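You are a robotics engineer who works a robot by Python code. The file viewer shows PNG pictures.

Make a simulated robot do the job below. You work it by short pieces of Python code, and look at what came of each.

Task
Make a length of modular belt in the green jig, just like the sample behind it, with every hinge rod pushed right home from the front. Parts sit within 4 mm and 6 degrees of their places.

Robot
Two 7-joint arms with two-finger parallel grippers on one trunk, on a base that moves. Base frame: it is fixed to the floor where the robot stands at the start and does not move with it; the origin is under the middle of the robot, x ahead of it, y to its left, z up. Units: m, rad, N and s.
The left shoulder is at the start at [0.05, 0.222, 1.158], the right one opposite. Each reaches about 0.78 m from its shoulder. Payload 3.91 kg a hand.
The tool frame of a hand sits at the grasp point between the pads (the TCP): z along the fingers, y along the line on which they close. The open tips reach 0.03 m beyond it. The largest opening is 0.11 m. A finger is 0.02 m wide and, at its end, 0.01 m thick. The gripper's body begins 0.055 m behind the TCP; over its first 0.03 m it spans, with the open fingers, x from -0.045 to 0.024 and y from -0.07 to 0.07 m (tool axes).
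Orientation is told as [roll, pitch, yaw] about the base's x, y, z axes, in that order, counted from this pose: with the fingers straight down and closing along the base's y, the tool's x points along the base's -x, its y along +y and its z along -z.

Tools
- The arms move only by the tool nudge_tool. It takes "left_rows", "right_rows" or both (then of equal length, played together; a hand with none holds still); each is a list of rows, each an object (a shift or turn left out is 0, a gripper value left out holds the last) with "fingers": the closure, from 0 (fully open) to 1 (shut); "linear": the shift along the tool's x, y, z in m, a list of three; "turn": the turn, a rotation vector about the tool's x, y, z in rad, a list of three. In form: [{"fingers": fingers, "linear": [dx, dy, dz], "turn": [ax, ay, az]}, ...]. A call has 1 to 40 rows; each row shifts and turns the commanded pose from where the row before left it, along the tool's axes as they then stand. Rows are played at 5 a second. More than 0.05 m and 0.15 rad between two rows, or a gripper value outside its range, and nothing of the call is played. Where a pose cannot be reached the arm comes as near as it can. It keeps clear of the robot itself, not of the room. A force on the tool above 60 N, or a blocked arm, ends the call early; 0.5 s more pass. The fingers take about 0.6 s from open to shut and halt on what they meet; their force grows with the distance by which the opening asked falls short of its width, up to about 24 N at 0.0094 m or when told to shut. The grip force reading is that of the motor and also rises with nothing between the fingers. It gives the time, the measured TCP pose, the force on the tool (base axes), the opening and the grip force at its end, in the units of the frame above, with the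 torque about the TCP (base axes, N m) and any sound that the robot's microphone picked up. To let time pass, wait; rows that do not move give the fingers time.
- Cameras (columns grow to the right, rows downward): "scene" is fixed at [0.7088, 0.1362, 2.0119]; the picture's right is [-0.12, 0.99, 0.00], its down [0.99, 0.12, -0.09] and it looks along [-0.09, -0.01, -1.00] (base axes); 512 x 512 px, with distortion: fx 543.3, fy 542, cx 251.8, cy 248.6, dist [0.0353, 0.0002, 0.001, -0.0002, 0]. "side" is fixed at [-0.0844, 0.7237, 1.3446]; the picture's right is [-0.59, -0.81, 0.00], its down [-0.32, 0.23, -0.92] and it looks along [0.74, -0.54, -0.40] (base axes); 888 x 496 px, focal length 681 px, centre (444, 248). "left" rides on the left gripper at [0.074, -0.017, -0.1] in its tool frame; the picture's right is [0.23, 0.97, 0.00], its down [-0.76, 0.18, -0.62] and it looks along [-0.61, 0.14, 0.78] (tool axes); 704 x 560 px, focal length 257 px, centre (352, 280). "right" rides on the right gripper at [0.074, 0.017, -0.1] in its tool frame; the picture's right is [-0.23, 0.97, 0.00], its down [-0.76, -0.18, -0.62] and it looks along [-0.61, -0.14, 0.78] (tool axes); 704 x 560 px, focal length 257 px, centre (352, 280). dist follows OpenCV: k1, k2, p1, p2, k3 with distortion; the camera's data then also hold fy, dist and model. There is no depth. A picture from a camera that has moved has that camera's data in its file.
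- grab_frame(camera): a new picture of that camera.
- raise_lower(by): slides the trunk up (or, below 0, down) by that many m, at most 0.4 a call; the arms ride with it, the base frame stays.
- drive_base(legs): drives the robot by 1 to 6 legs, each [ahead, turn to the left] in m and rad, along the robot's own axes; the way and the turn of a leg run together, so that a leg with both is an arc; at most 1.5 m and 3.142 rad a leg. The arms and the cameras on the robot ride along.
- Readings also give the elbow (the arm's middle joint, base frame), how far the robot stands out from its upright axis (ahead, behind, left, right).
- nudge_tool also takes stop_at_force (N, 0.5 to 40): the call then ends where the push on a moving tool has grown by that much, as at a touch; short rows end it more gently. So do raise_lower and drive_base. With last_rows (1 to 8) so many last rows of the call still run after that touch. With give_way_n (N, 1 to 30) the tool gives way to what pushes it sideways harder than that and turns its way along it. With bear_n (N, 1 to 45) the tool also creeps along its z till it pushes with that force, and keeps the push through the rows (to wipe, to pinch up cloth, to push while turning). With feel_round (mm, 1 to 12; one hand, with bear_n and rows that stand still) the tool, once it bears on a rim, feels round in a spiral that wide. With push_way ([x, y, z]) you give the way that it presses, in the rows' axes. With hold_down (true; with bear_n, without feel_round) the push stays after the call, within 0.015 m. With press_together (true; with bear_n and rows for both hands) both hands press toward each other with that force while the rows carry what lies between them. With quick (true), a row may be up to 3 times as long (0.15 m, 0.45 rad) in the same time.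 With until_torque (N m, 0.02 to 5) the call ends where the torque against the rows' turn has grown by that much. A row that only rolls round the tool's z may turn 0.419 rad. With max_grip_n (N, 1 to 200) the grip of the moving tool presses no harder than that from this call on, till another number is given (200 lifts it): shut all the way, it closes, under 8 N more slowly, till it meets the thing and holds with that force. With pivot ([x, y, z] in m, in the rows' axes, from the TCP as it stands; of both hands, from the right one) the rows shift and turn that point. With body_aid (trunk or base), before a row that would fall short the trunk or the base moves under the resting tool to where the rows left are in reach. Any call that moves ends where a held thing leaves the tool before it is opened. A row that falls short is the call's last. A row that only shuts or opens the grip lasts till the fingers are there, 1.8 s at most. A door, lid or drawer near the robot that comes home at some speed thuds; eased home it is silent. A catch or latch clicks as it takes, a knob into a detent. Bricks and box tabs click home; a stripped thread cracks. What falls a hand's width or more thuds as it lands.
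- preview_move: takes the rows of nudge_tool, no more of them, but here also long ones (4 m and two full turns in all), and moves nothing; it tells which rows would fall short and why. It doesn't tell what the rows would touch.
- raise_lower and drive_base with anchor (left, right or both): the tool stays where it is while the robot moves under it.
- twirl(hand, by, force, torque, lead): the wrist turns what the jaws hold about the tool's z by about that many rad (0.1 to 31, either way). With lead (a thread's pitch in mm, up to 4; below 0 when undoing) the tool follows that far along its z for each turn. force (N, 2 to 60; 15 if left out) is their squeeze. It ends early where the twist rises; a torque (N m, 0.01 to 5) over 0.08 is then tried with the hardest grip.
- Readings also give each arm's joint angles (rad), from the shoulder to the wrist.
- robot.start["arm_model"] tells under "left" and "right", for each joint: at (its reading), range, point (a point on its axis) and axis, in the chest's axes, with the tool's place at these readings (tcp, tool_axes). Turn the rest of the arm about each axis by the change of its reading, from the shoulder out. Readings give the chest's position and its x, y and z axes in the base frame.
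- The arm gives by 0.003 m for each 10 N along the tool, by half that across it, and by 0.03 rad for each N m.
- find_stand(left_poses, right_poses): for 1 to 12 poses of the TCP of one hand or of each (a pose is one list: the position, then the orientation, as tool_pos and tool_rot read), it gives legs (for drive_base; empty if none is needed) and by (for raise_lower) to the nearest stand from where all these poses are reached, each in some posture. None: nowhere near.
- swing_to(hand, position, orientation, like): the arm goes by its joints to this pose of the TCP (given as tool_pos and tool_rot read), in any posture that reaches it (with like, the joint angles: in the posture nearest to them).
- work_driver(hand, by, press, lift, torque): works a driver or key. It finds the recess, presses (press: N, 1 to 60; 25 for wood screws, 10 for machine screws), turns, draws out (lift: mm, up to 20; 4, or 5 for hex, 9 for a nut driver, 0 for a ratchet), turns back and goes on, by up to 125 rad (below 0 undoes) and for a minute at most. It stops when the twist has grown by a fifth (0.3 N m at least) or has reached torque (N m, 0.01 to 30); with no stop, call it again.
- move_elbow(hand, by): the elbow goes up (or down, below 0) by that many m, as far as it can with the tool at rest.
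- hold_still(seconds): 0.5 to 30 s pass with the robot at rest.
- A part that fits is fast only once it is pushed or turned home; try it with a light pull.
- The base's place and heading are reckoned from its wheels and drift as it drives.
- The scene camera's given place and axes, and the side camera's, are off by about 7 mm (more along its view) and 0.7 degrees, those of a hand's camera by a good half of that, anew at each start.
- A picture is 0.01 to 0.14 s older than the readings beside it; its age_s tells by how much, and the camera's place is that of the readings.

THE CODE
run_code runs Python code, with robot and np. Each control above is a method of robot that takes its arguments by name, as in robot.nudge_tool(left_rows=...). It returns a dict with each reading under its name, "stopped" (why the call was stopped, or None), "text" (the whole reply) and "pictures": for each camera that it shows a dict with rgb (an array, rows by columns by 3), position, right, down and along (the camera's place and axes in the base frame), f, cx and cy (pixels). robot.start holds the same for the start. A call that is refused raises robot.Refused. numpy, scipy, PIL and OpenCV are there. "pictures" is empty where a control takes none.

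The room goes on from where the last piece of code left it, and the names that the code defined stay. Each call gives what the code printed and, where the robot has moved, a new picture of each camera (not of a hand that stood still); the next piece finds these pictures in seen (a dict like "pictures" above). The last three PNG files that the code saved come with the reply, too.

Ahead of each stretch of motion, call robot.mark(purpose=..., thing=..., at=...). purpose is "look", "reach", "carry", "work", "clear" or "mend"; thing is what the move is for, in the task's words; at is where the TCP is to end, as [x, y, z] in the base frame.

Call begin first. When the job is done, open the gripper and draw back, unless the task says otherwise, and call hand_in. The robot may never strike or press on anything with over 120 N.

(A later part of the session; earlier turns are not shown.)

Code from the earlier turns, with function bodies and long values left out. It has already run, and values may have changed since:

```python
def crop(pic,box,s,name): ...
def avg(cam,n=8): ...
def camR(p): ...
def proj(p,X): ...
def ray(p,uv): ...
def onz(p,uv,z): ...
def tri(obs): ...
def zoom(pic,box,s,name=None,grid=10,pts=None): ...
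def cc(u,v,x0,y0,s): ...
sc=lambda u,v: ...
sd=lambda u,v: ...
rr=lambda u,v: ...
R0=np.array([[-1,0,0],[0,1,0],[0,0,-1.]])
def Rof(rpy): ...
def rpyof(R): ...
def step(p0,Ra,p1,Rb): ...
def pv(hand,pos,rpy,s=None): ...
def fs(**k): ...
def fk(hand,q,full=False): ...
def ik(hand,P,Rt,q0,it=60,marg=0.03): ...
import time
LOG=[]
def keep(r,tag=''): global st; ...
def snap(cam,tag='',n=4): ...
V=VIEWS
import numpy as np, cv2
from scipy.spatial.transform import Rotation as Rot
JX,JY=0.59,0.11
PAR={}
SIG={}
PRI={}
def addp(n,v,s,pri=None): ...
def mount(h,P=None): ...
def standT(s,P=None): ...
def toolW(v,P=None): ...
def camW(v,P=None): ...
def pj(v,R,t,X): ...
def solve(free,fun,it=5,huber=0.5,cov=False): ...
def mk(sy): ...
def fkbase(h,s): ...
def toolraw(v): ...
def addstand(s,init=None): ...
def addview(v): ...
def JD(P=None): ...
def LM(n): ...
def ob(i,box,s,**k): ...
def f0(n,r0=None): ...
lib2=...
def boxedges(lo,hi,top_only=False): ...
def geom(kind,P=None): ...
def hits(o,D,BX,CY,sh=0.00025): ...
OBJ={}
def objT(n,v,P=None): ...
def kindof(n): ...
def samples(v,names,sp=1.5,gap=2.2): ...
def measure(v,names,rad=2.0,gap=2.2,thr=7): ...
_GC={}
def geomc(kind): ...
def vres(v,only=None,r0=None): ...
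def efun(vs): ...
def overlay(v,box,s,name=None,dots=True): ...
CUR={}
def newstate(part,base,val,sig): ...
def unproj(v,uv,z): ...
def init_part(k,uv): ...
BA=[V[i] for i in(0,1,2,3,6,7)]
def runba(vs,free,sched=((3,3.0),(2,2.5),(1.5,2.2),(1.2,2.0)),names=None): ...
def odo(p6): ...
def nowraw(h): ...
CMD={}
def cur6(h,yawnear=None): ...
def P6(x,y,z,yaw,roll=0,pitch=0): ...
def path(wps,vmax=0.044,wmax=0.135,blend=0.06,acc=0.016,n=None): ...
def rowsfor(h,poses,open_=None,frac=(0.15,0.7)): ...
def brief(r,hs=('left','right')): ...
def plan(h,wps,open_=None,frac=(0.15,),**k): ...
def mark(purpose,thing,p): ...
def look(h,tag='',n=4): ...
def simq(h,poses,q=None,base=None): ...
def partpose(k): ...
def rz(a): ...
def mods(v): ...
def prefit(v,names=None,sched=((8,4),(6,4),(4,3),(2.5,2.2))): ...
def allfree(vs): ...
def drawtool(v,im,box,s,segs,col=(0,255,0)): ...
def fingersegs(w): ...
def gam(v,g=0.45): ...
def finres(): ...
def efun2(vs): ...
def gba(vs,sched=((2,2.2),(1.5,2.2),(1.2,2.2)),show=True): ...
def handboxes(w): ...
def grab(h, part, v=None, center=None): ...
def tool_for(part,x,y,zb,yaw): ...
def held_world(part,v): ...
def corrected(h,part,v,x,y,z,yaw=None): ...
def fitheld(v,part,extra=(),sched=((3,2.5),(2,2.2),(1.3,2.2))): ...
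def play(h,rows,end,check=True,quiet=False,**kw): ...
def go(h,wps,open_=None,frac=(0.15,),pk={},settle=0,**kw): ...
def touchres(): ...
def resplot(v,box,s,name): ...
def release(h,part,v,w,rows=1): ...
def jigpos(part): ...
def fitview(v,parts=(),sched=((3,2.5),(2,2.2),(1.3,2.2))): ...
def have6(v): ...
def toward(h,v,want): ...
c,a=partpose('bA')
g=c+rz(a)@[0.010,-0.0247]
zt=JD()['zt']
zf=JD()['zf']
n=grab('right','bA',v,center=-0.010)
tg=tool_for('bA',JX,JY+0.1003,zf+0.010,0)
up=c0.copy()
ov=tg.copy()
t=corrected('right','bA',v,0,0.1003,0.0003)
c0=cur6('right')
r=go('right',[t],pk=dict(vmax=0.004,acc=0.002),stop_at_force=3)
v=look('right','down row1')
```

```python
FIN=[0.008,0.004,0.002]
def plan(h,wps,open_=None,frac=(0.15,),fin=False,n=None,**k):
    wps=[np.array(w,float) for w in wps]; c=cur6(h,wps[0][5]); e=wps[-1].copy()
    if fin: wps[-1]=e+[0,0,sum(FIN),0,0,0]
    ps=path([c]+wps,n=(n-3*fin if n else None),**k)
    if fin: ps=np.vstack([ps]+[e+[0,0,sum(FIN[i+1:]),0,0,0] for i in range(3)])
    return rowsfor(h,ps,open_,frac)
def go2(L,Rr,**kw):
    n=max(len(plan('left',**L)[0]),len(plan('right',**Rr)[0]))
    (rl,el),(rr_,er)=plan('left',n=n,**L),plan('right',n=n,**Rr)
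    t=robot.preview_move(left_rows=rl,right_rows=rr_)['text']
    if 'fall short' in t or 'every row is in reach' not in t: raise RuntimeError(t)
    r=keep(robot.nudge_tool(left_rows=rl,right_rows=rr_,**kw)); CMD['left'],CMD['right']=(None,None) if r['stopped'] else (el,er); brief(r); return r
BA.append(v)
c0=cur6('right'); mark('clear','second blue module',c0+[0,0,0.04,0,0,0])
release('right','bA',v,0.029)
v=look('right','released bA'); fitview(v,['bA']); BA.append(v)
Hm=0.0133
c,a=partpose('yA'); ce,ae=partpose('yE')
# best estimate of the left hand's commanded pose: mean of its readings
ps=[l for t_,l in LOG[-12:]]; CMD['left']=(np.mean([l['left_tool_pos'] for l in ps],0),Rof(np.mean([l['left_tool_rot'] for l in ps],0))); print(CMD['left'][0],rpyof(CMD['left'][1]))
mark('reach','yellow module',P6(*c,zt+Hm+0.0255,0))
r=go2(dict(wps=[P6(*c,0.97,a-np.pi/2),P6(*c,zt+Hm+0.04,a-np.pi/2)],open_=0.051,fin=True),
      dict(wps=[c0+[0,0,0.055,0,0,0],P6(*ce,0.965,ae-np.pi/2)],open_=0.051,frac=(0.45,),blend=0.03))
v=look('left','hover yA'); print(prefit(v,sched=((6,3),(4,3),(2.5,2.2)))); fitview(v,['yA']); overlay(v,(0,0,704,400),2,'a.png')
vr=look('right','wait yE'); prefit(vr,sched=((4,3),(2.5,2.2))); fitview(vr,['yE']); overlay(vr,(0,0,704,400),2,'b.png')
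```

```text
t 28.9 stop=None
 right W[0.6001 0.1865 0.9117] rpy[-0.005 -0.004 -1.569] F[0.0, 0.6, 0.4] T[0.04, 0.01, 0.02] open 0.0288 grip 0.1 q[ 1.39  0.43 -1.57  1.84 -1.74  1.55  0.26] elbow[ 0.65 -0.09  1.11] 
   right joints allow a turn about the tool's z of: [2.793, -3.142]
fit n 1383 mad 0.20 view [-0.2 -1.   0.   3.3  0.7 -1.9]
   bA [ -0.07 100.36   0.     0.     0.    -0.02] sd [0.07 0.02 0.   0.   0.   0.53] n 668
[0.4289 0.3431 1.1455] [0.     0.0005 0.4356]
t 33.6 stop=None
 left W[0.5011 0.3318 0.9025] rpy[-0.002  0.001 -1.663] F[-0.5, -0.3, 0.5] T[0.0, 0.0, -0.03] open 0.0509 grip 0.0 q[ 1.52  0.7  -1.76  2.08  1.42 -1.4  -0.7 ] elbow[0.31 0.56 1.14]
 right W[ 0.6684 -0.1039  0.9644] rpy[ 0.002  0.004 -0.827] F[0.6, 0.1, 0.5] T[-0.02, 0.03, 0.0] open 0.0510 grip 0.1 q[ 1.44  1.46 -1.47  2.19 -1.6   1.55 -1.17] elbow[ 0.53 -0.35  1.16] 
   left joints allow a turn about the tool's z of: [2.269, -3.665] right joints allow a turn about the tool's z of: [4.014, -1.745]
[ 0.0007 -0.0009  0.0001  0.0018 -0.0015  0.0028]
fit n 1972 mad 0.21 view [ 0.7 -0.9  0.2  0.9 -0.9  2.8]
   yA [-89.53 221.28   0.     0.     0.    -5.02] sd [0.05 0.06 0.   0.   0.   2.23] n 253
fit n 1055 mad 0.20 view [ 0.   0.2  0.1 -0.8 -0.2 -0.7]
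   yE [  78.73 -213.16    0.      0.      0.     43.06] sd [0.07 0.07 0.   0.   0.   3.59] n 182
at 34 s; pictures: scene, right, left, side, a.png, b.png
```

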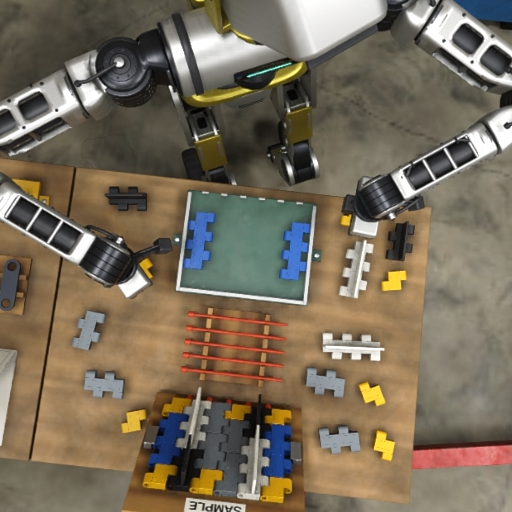

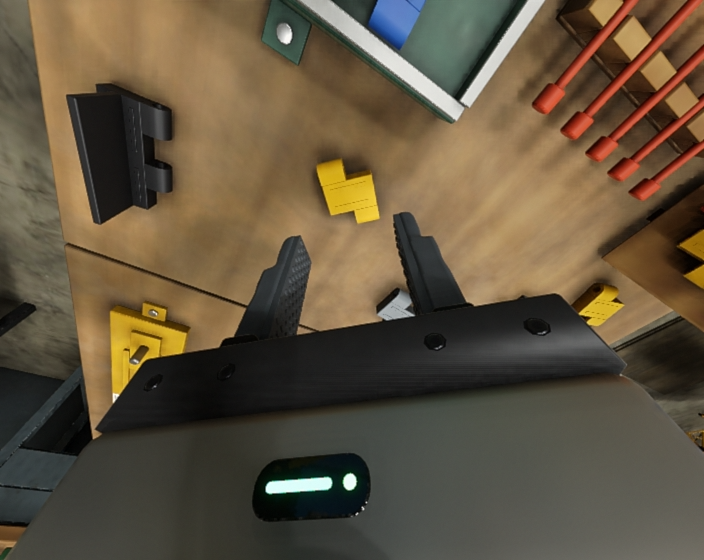

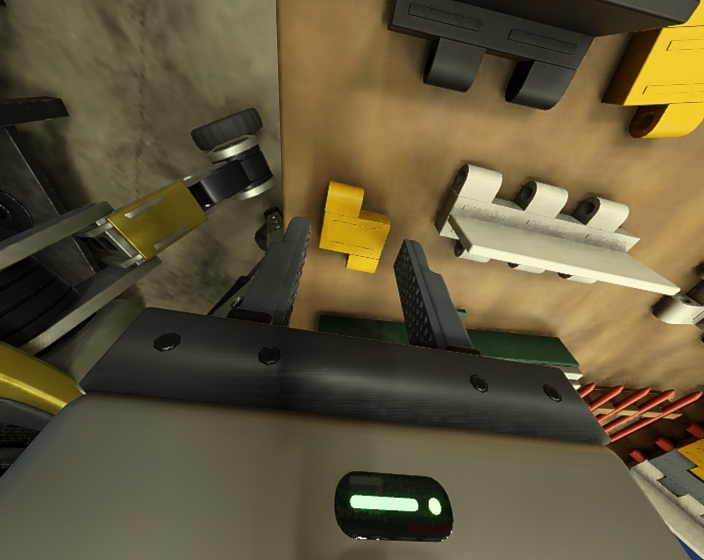

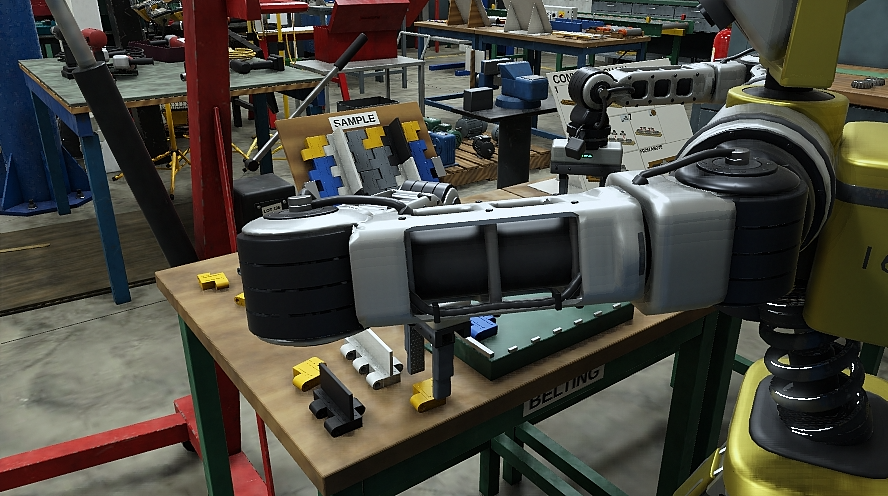

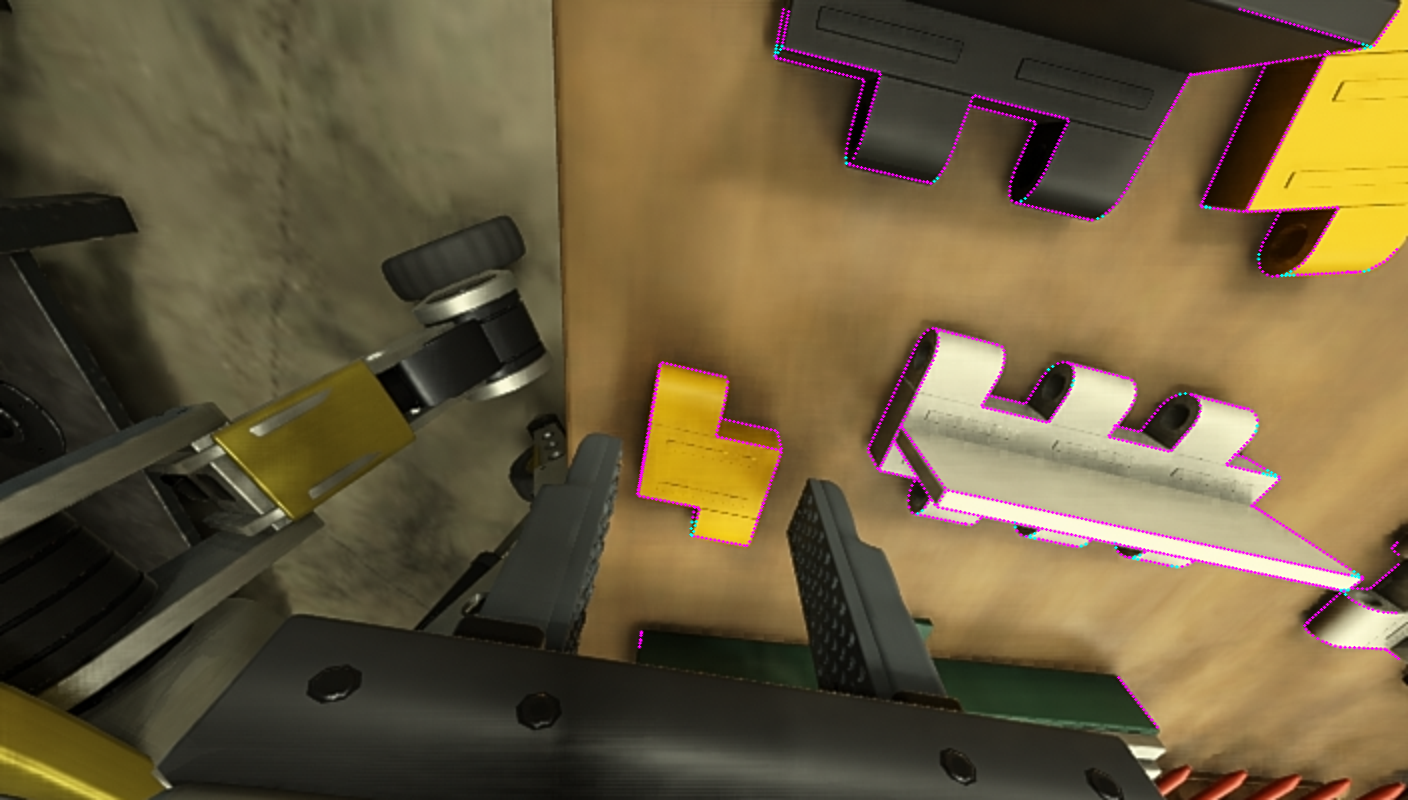

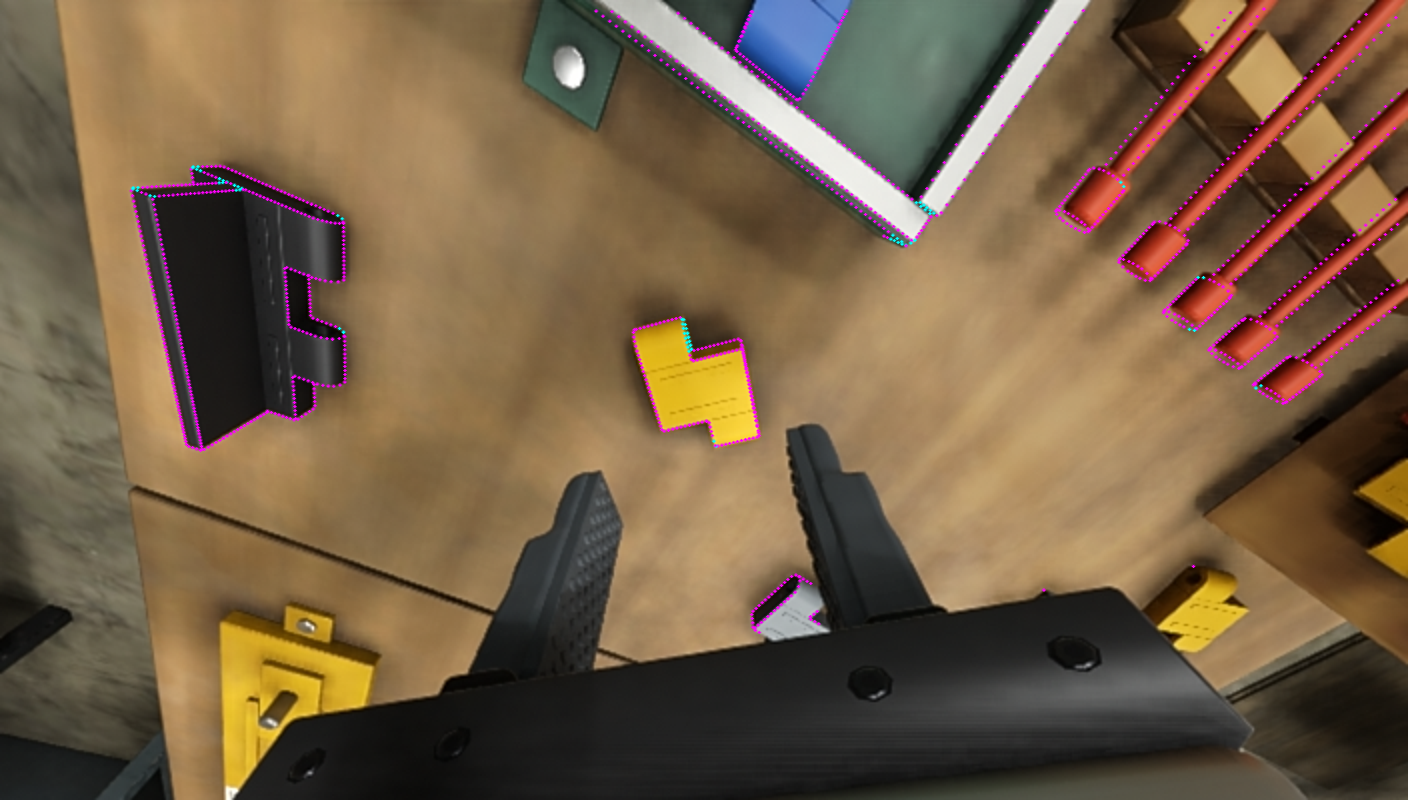

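```python
src=lib2[lib2.index('def geom'):lib2.index('def hits')].replace("(j['pb'],j['pw'],zf))","(j['pb'],j['pw'],zf-j['pv']))").replace("    elif kind=='r':","        for s in(1,-1): e((-j['pf'],s*j['pw'],j['zt']),(j['pb'],s*j['pw'],j['zt']))\n    elif kind=='r':"); exec(src); _GC.clear()
BA+= [v,vr]
BA=[b_ for b_ in BA if b_['i'] not in (12,13)]
t=time.time(); SD=gba(BA,sched=((2,2.2),(1.5,2.2),(1.2,2.2))); print(time.time()-t)
print(jigpos('bA'),jigpos('bB'),jigpos('yA'))
zt=JD()['zt']; zf=JD()['zf']; Hm=PAR['mod'][1]
DEPTH=0.0048
def descend_pick(h,part,v,want):
    t=toward(h,v,want); print('corr',((t-cur6(h))*1000).round(1))
    r=go(h,[t],pk=dict(vmax=0.006,acc=0.003),stop_at_force=5); assert not r['stopped']
    v=look(h,'at '+part); fitview(v,[part]); d=have6(v)-want; d[5]=(d[5]+np.pi)%(2*np.pi)-np.pi; print('tool-want',(d*1000).round(1)); return v
c,a=partpose('yA'); want=P6(*c,zt+Hm+0.03-DEPTH,a-np.pi/2)
v=descend_pick('left','yA',v,want); overlay(v,(250,150,470,320),5,'a.png')
```

```text
n 26730 mad 0.166
cam_scene [ 3.94 -8.59  0.04 11.4   6.65  9.66] [1.8 1.5 0.8 1.6 1.2 0.3]
cam_side [20.85  5.34 -3.94  5.24 11.82  1.97] [0.5 0.4 0.6 0.3 0.3 0.2]
cam_left [-0.3  -1.25  2.86 -2.5  -3.98  0.7 ] [0.3 0.2 0.5 0.8 0.8 0.8]
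cam_right [-2.49  1.16  0.71  2.07  1.29  4.08] [0.2 0.2 0.4 0.4 0.5 0.6]
jig [879.24 849.28  40.24 128.48 100.67   7.38   6.11  11.31   4.04   4.73   6.57 137.52 105.7  110.21 148.     8.     0.71] [0.5 0.5 0.  0.1 0.1 0.  0.1 0.1 0.1 0.  0.  0.1 0.1 0.1 5.  3.  0.1]
mod [40.02 13.36 12.29  0.79  1.19  4.6  34.89] [0. 0. 0. 0. 0. 0. 0.]
stand0 [  6.78  -9.79   0.19  -0.09   0.14 -14.35] [0.5 0.5 0.3 0.4 0.5 1.1]
stand1 [ 7.46 -7.   -0.19  0.55 -0.18 -9.83] [0.2 0.2 0.3 0.3 0.3 0.7]
view24 [-0.36 -0.37 -0.01  1.06 -0.07 -0.87] [0.2 0.2 0.2 0.6 0.7 0.4]
view25 [ 0.37 -0.33 -0.04 -0.25 -0.26  1.49] [0.3 0.3 0.3 0.8 0.7 0.7]
view26 [ 0.19  0.12  0.03 -0.61 -0.75 -0.54] [0.2 0.2 0.2 0.7 0.6 0.4]
fin [ 0.67  9.77 29.98] [0.2 0.1 0.3]
21.668886184692383
[ -0.31 100.64   0.     0.     0.     0.05] [   0.32 -100.17    0.      0.      0.     -0.04] [-89.66 221.55   0.     0.     0.    -5.3 ]
corr [ -0.6  -0.5 -14.2   1.7  -1.   -1.3]
t 34.9 stop=None
 left W[0.4992 0.3313 0.8865] rpy[-0.002  0.002 -1.664] F[0.0, 0.6, -1.1] T[0.02, 0.02, -0.02] open 0.0509 grip 0.0 q[ 1.48  0.7  -1.78  2.08  1.38 -1.37 -0.69] elbow[0.31 0.56 1.14] 
   left joints allow a turn about the tool's z of: [2.269, -3.665]
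   err [-0.7  0.4 -2.3]
fit n 1859 mad 0.22 view [-0.3  0.2 -0.1 -0.2 -0.2  1.6]
   yA [-89.59 221.58   0.     0.     0.    -4.91] sd [0.04 0.06 0.   0.   0.   1.99] n 276
tool-want [-1.8 -0.3 -1.1 -1.9  0.9  1.3]
at 35 s; pictures: scene, left, side, a.png
```

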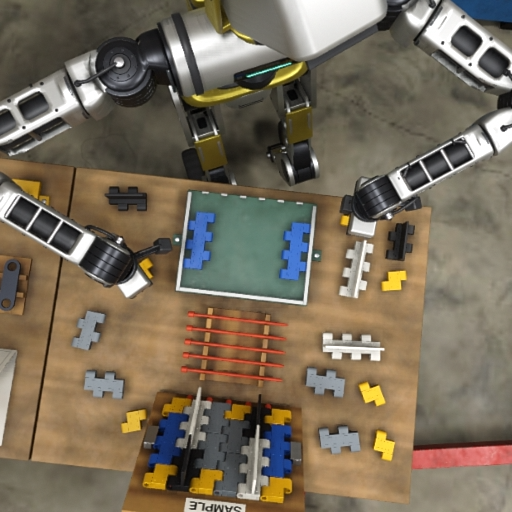

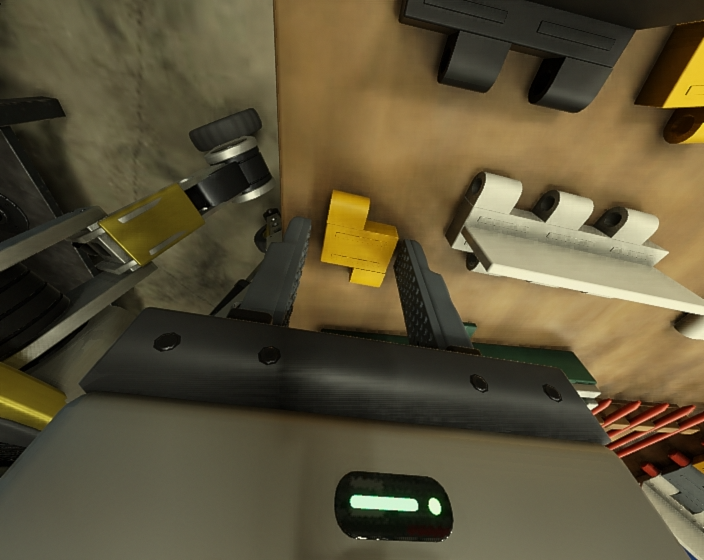

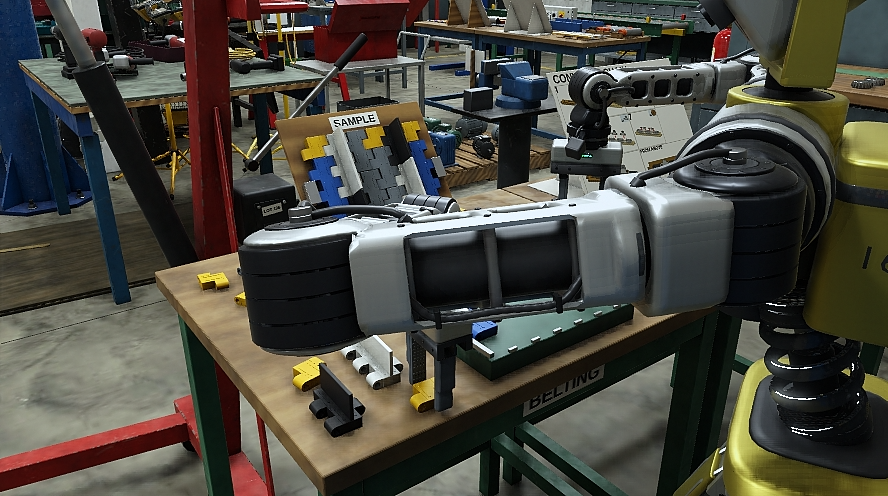

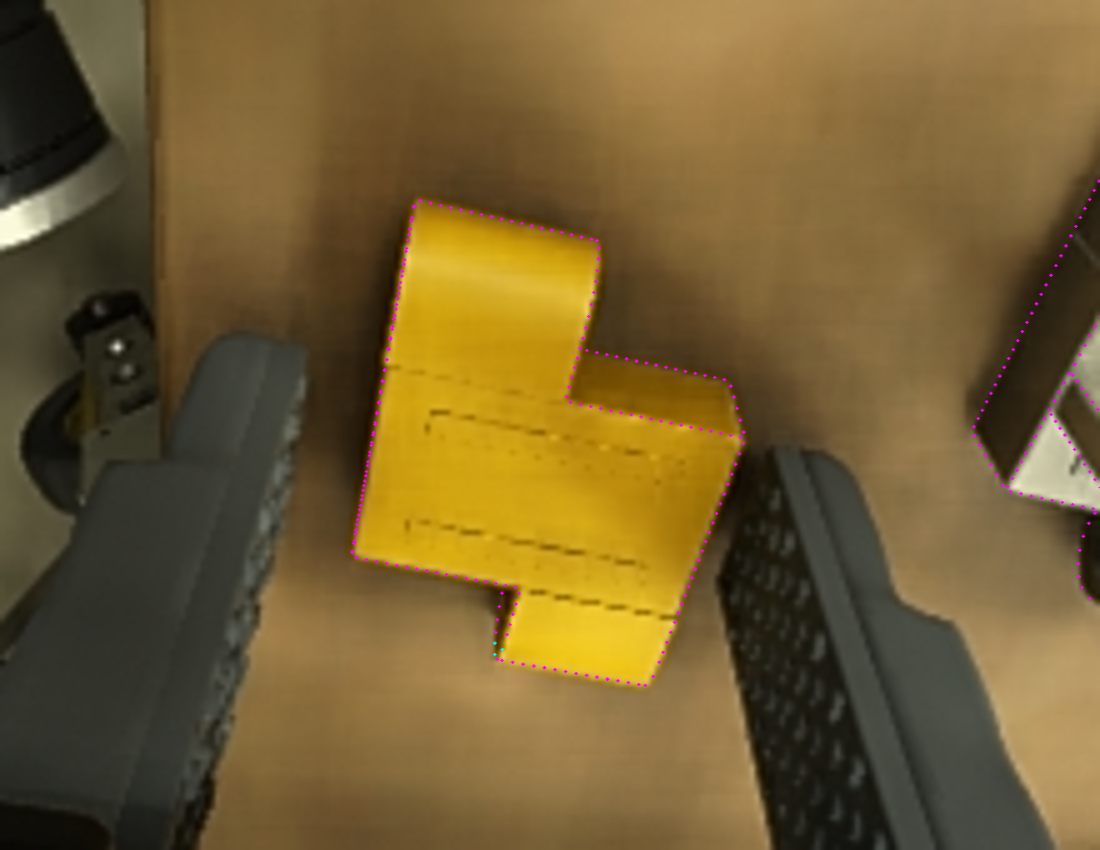

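```python
def close(h,part,v,center=0.0):
    r=keep(robot.nudge_tool(**{h+'_rows':[dict(fingers=1.0)]})); brief(r,[h])
    n=grab(h,part,v,center=center); print('held',(PAR[n]*1000).round(1)); return r
def near_yaw(part,toolyaw):
    return np.round((toolyaw+PAR[CUR[part]][5])/np.pi)*np.pi
def carry(h,part,name,x,y,z,toolyaw,zc=0.965,via=(),blend=0.035):
    ya=near_yaw(part,toolyaw); tg=tool_for(part,JX+x,JY+y,zf+z,ya); tg[5]+=2*np.pi*np.round((toolyaw-tg[5])/(2*np.pi))
    mark('carry',name,tool_for(part,JX+x,JY+y,zf+0.003,ya))
    c0=cur6(h); up=c0.copy(); up[2]=zc; ov=tg.copy(); ov[2]=max(zc,tg[2]+0.03)
    r=go(h,[up,*via,ov,tg],pk=dict(blend=blend,fin=True))
    v=look(h,'hover slot '+part); prefit(v,[n for n in mods(v) if n!=CUR[part]],sched=((5,3),(3,2.5))); fitheld(v,part); return v
BA.append(v)
close('left','yA',v)
v=carry('left','yA','yellow module',-0.0802,0.1004,0.016,-np.pi/2); overlay(v,(150,60,600,340),3.2,'a.png')
```

```text
t 35.9 stop=None
 left W[0.4996 0.3314 0.8866] rpy[-0.002  0.002 -1.664] F[-0.5, -0.1, 0.9] T[-0.02, -0.01, 0.02] open 0.0381 grip 23.8 q[ 1.48  0.7  -1.78  2.07  1.38 -1.37 -0.69] elbow[0.31 0.56 1.14] 
   left joints allow a turn about the tool's z of: [2.269, -3.665]
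held [  -0.4    0.   -37.5   -0.9   -1.9 1570.8]
t 38.2 stop=None
 left W[0.51   0.209  0.9324] rpy[-0.003 -0.003 -1.575] F[-0.1, -0.5, 0.2] T[-0.01, 0.01, 0.02] open 0.0381 grip 23.7 q[ 1.56  0.32 -1.69  2.03  1.51 -1.46 -0.28] elbow[0.4  0.49 1.15] 
   left joints allow a turn about the tool's z of: [2.618, -3.316]
   err [ 0.1 -0.9 -0.4]
fit n 1507 mad 0.17 view [ 0.1  0.3  0.4 -0.6  0.3 -0.7] held [  -0.6   -0.   -37.   -14.6    0.5 1570.4] 
  at [-80.7  99.5  16.1 -18.5   3.8  -5.3]
at 38 s; pictures: scene, left, side, a.png
```

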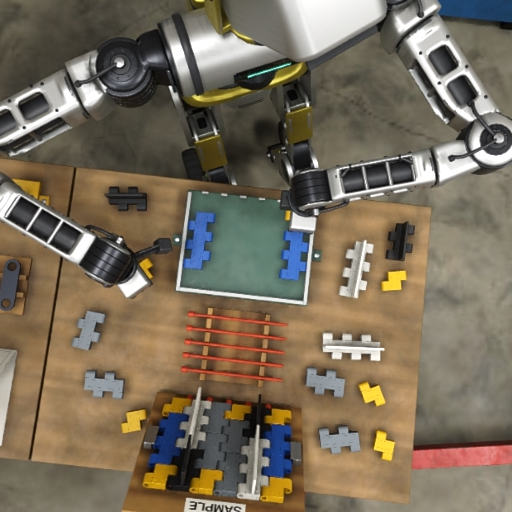

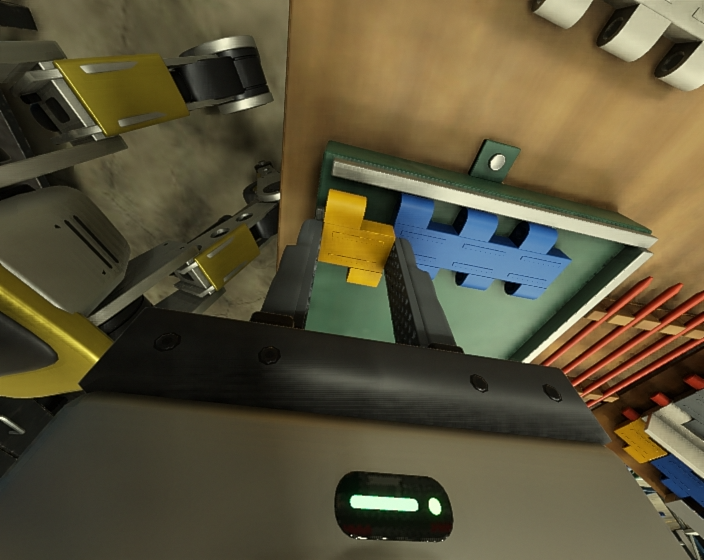

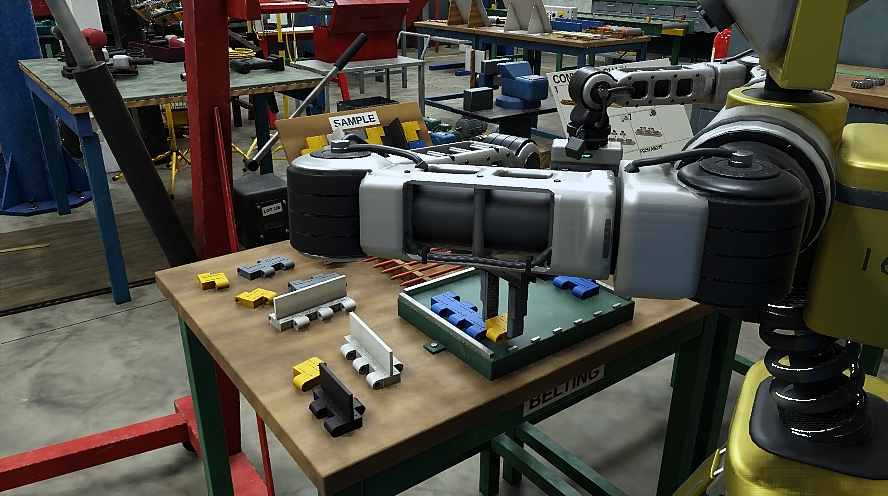

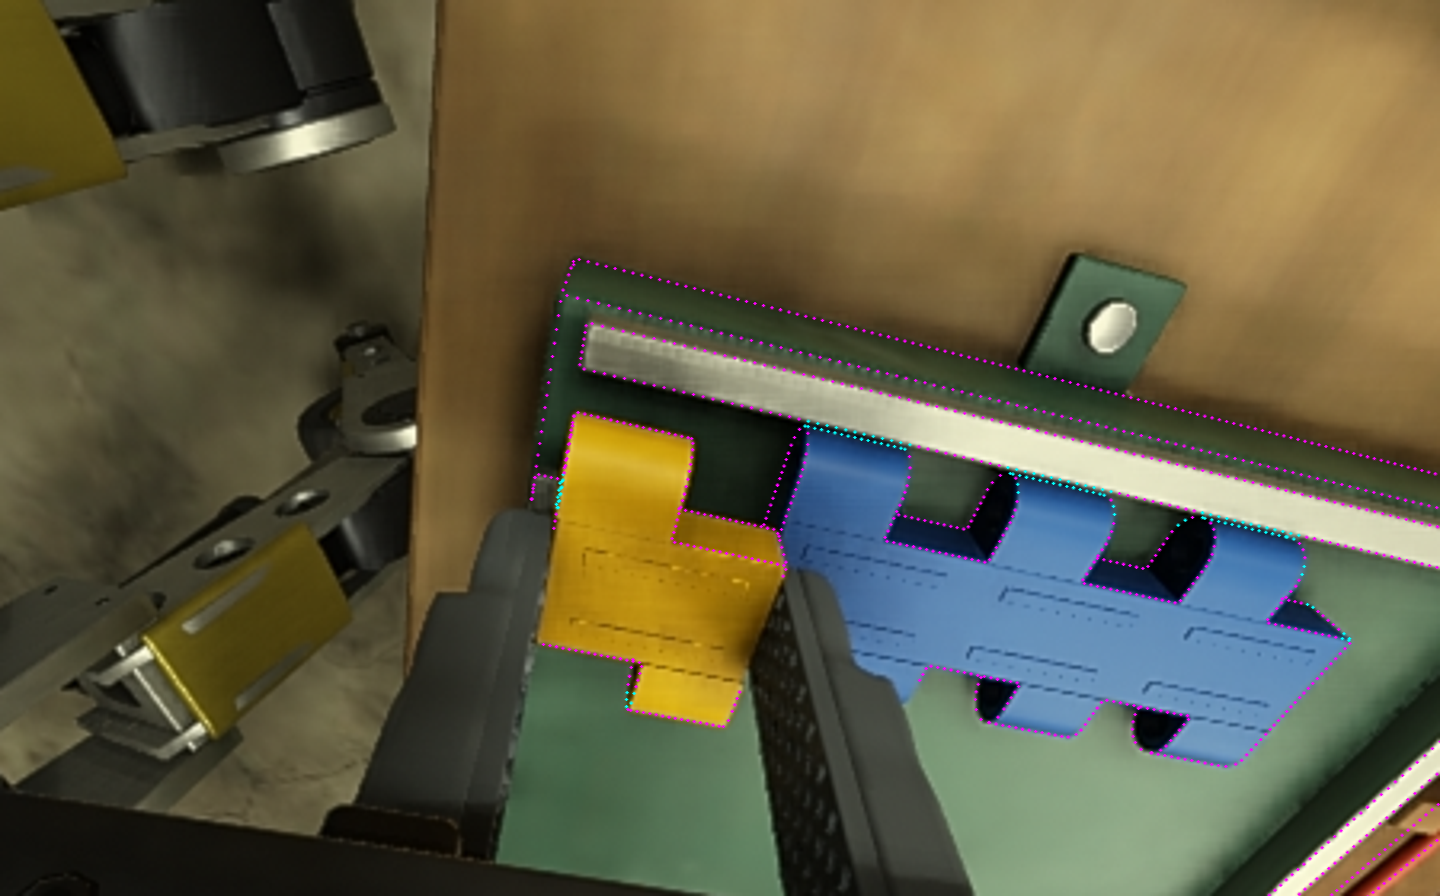

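```python
def grab(h,part,v=None,center=None):
    Rt,pt=toolW(v); R,t=objT(CUR[part],None); Rt=Rt@R0; e=Rot.from_matrix(Rt.T@R).as_euler('xyz'); tl=Rt.T@(t-pt)
    e[2]=np.round(e[2]/(np.pi/2))*np.pi/2
    if center is not None: tl[1]=center
    n=newstate(part,'h',np.r_[tl,e],[.001,.001,.0002,.003,.003,.01]); OBJ[n]['hand']=h; return n
SIG[CUR['yA']][:]=[.001,.001,.0002,.003,.003,.01]
fitheld(v,'yA'); BA.append(v)
def zrel(part,clear=0.0009): return Hm+clear+0.03+PAR[CUR[part]][2]
def lower(h,part,v,x,y,z,k=1.0,force=3,vmax=0.003):
    t=corrected(h,part,v,x,y,z); c0=cur6(h); t[:2]=c0[:2]+k*(t[:2]-c0[:2]); t[3:5]=c0[3:5]+0.5*(t[3:5]-c0[3:5]); print('corr',((t-c0)*1000).round(1))
    m=t.copy(); m[2]=c0[2]+max(t[2]-c0[2],-0.0015) if t[2]<c0[2] else t[2]
    wps=[m,t] if c0[2]-t[2]>0.003 else [t]
    r=go(h,wps,pk=dict(vmax=vmax,acc=0.002,blend=0.0005),stop_at_force=force)
    v=look(h,'low '+part); fitheld(v,part); return v
print(zrel('yA'))
v=lower('left','yA',v,-0.0801,0.1004,zrel('yA')); overlay(v,(250,130,500,320),5,'a.png')
```

```text
fit n 1505 mad 0.18 view [ 0.1  0.3  0.4 -0.6  0.3 -0.7] held [  -0.6    0.   -37.2   -4.7   -1.9 1571.1] 
  at [-80.6  99.5  16.   -8.6   1.4  -4.6]
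0.0070532507505916345
corr [ 0.5  0.6 -8.9  0.7  4.3  4.5]
t 39.4 stop=None
 left W[0.5086 0.2112 0.9237] rpy[-0.001  0.006 -1.566] F[-0.5, 0.4, 2.3] T[-0.02, -0.09, 0.06] open 0.0381 grip 24.3 q[ 1.54  0.32 -1.71  2.03  1.48 -1.46 -0.27] elbow[0.4  0.49 1.15] 
   left joints allow a turn about the tool's z of: [2.618, -3.316]
   err [-1.8  0.6 -0.1]
fit n 1510 mad 0.20 view [ 1.2  1.  -0.1 -1.1  0.8 -0.5] held [  -0.6   -0.   -37.1   -4.8   -1.7 1570.2] 
  at [-80.6 102.6   7.3  -0.1   0.4   3.5]
at 39 s; pictures: scene, left, side, a.png
```

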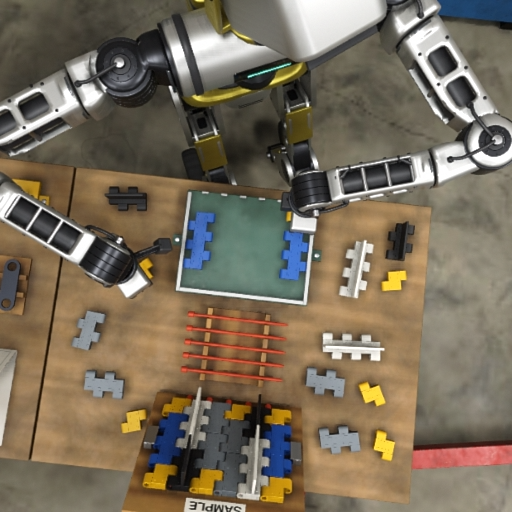

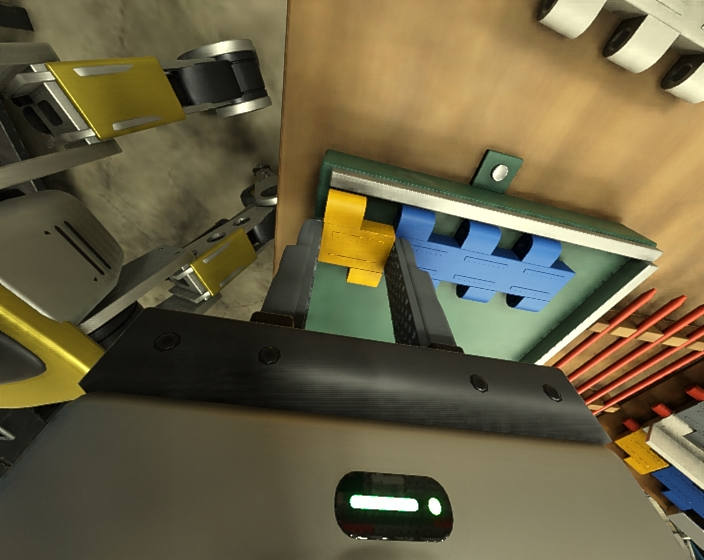

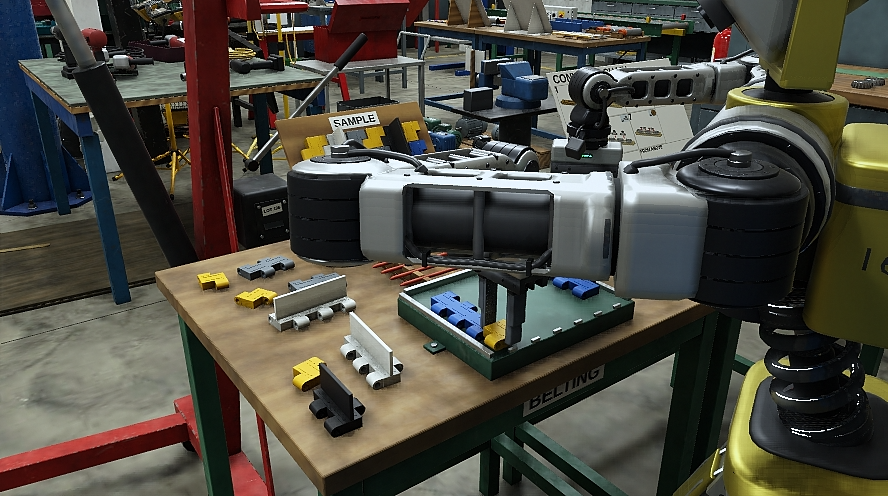

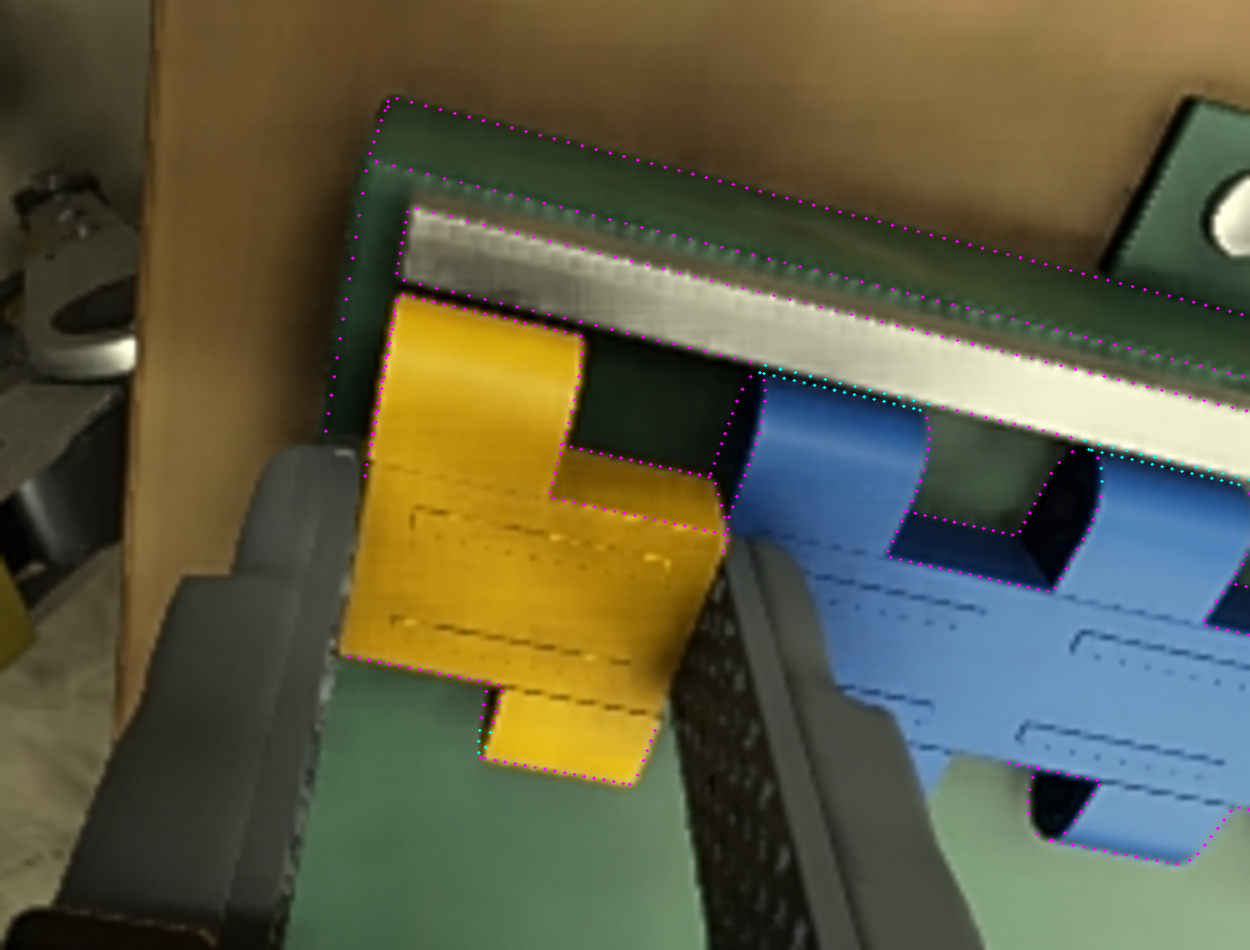

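```python
TR=[]
_look=look
def look(h,tag='',n=4):
    v=_look(h,tag,n); v['cmd']=cur6(h); return v
BA.append(v); v['cmd']=cur6('left')
c0=cur6('left'); rows,end=rowsfor('left',[c0+[0,0,0.0007,0,0,0],c0+[0.0002,-0.001,0.0007,0,0,0],c0+[0.0004,-0.002,0.0007,0,0,0]])
r=play('left',rows,end)
v=look('left','low yA 2'); fitheld(v,'yA',extra=['bA']); print(jigpos('bA'))
for i in range(25,len(V)):
    if V[i]['cam']=='left': print(i,V[i]['tag'],V[i]['st']['left_joint angles'],V[i]['st']['chest position'],(have6(V[i])*1000).round(1))
```

```text
t 40.3 stop=None
 left W[0.5104 0.2085 0.9245] rpy[-0.005  0.009 -1.567] F[-1.0, 0.3, -0.3] T[0.0, 0.06, 0.04] open 0.0381 grip 24.5 q[ 1.54  0.31 -1.71  2.02  1.48 -1.46 -0.27] elbow[0.4  0.48 1.15] 
   left joints allow a turn about the tool's z of: [2.618, -3.316]
   err [-0.4  0.  -0. ]
fit n 1605 mad 0.20 view [-0.2  0.8 -0.6 -2.5 -0.6 -0.2] held [  -0.6   -0.   -37.2   -4.8   -1.8 1570.8] 
  at [-80.  100.6   7.3   1.    2.6   3.6]
[ 0.21 99.56  0.    0.    0.    0.42]
25 hover yA [1.515, 0.705, -1.761, 2.08, 1.422, -1.395, -0.696] [0.2185, 0.0728, 1.1625] [  500.9   332.    902.     -1.7     1.  -1661.9]
27 at yA [1.484, 0.703, -1.78, 2.075, 1.382, -1.372, -0.689] [0.2184, 0.0728, 1.1625] [  498.5   331.3   886.8    -1.9     0.9 -1661.9]
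28 hover slot yA [1.555, 0.316, -1.691, 2.03, 1.508, -1.463, -0.283] [0.219, 0.0727, 1.1618] [  509.5   209.1   932.4    -3.3    -3.9 -1575.6]
29 low yA [1.543, 0.318, -1.709, 2.028, 1.482, -1.456, -0.274] [0.2189, 0.0728, 1.1619] [  509.5   211.8   923.7    -2.1     4.8 -1566.7]
30 low yA 2 [1.543, 0.309, -1.709, 2.019, 1.485, -1.457, -0.274] [0.219, 0.0727, 1.1618] [  510.2   209.8   923.7    -4.5     5.7 -1567.2]
at 40 s; pictures: scene, side
```

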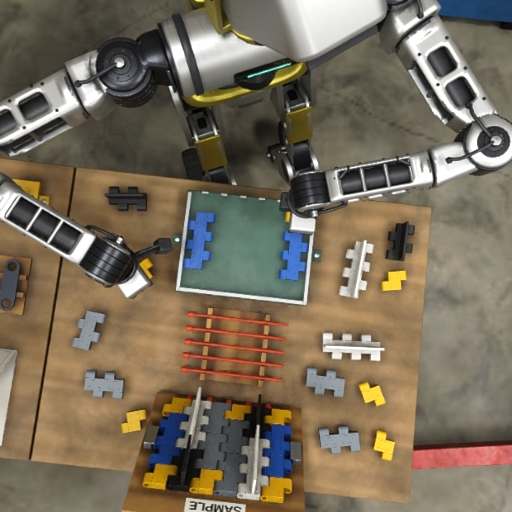

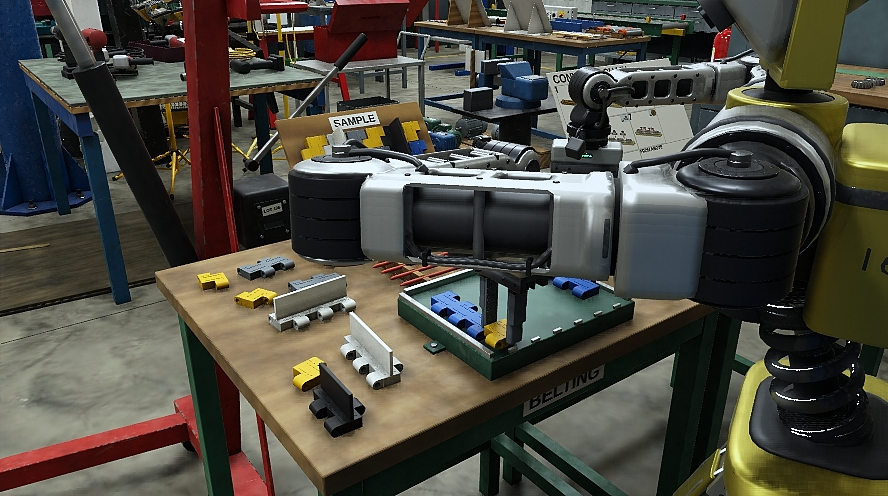

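```python
def moved(part,base=None,sig=(.002,.002,0,0,0,.03)):
    old=CUR[part]; n=newstate(part,base or OBJ[old]['base'],PAR[old].copy(),list(sig)); return old,n
old,n=moved('bA'); PAR[old][[0,1,5]]=[JX-0.0003,JY+0.1006,0.0]
v['objs']=[n if x==old else x for x in v['objs']]; BA.append(v)
c0=cur6('left'); r=go('left',[c0+[0,0,0.001,0,0,0]],pk=dict(vmax=0.001,acc=0.001))
v=look('left','low yA 3'); fitheld(v,'yA',extra=['bA']); print(jigpos('bA'))
```

```text
t 41.1 stop=None
 left W[0.5114 0.2085 0.9235] rpy[-0.005  0.009 -1.567] F[0.2, 0.5, 0.4] T[-0.01, 0.0, 0.0] open 0.0381 grip 24.6 q[ 1.54  0.3  -1.71  2.02  1.48 -1.46 -0.27] elbow[0.4  0.48 1.15] 
   left joints allow a turn about the tool's z of: [2.618, -3.316]
   err [ 0.6  0.  -2. ]
fit n 1611 mad 0.19 view [-0.2  0.  -0.1 -2.3 -0.7 -0.2] held [  -0.6   -0.   -37.2   -4.6   -1.7 1570.7] 
  at [-79.8  99.3   7.3   1.3   2.5   3.7]
[ 0.29 99.31  0.    0.    0.    0.59]
at 41 s; pictures: scene, side
```

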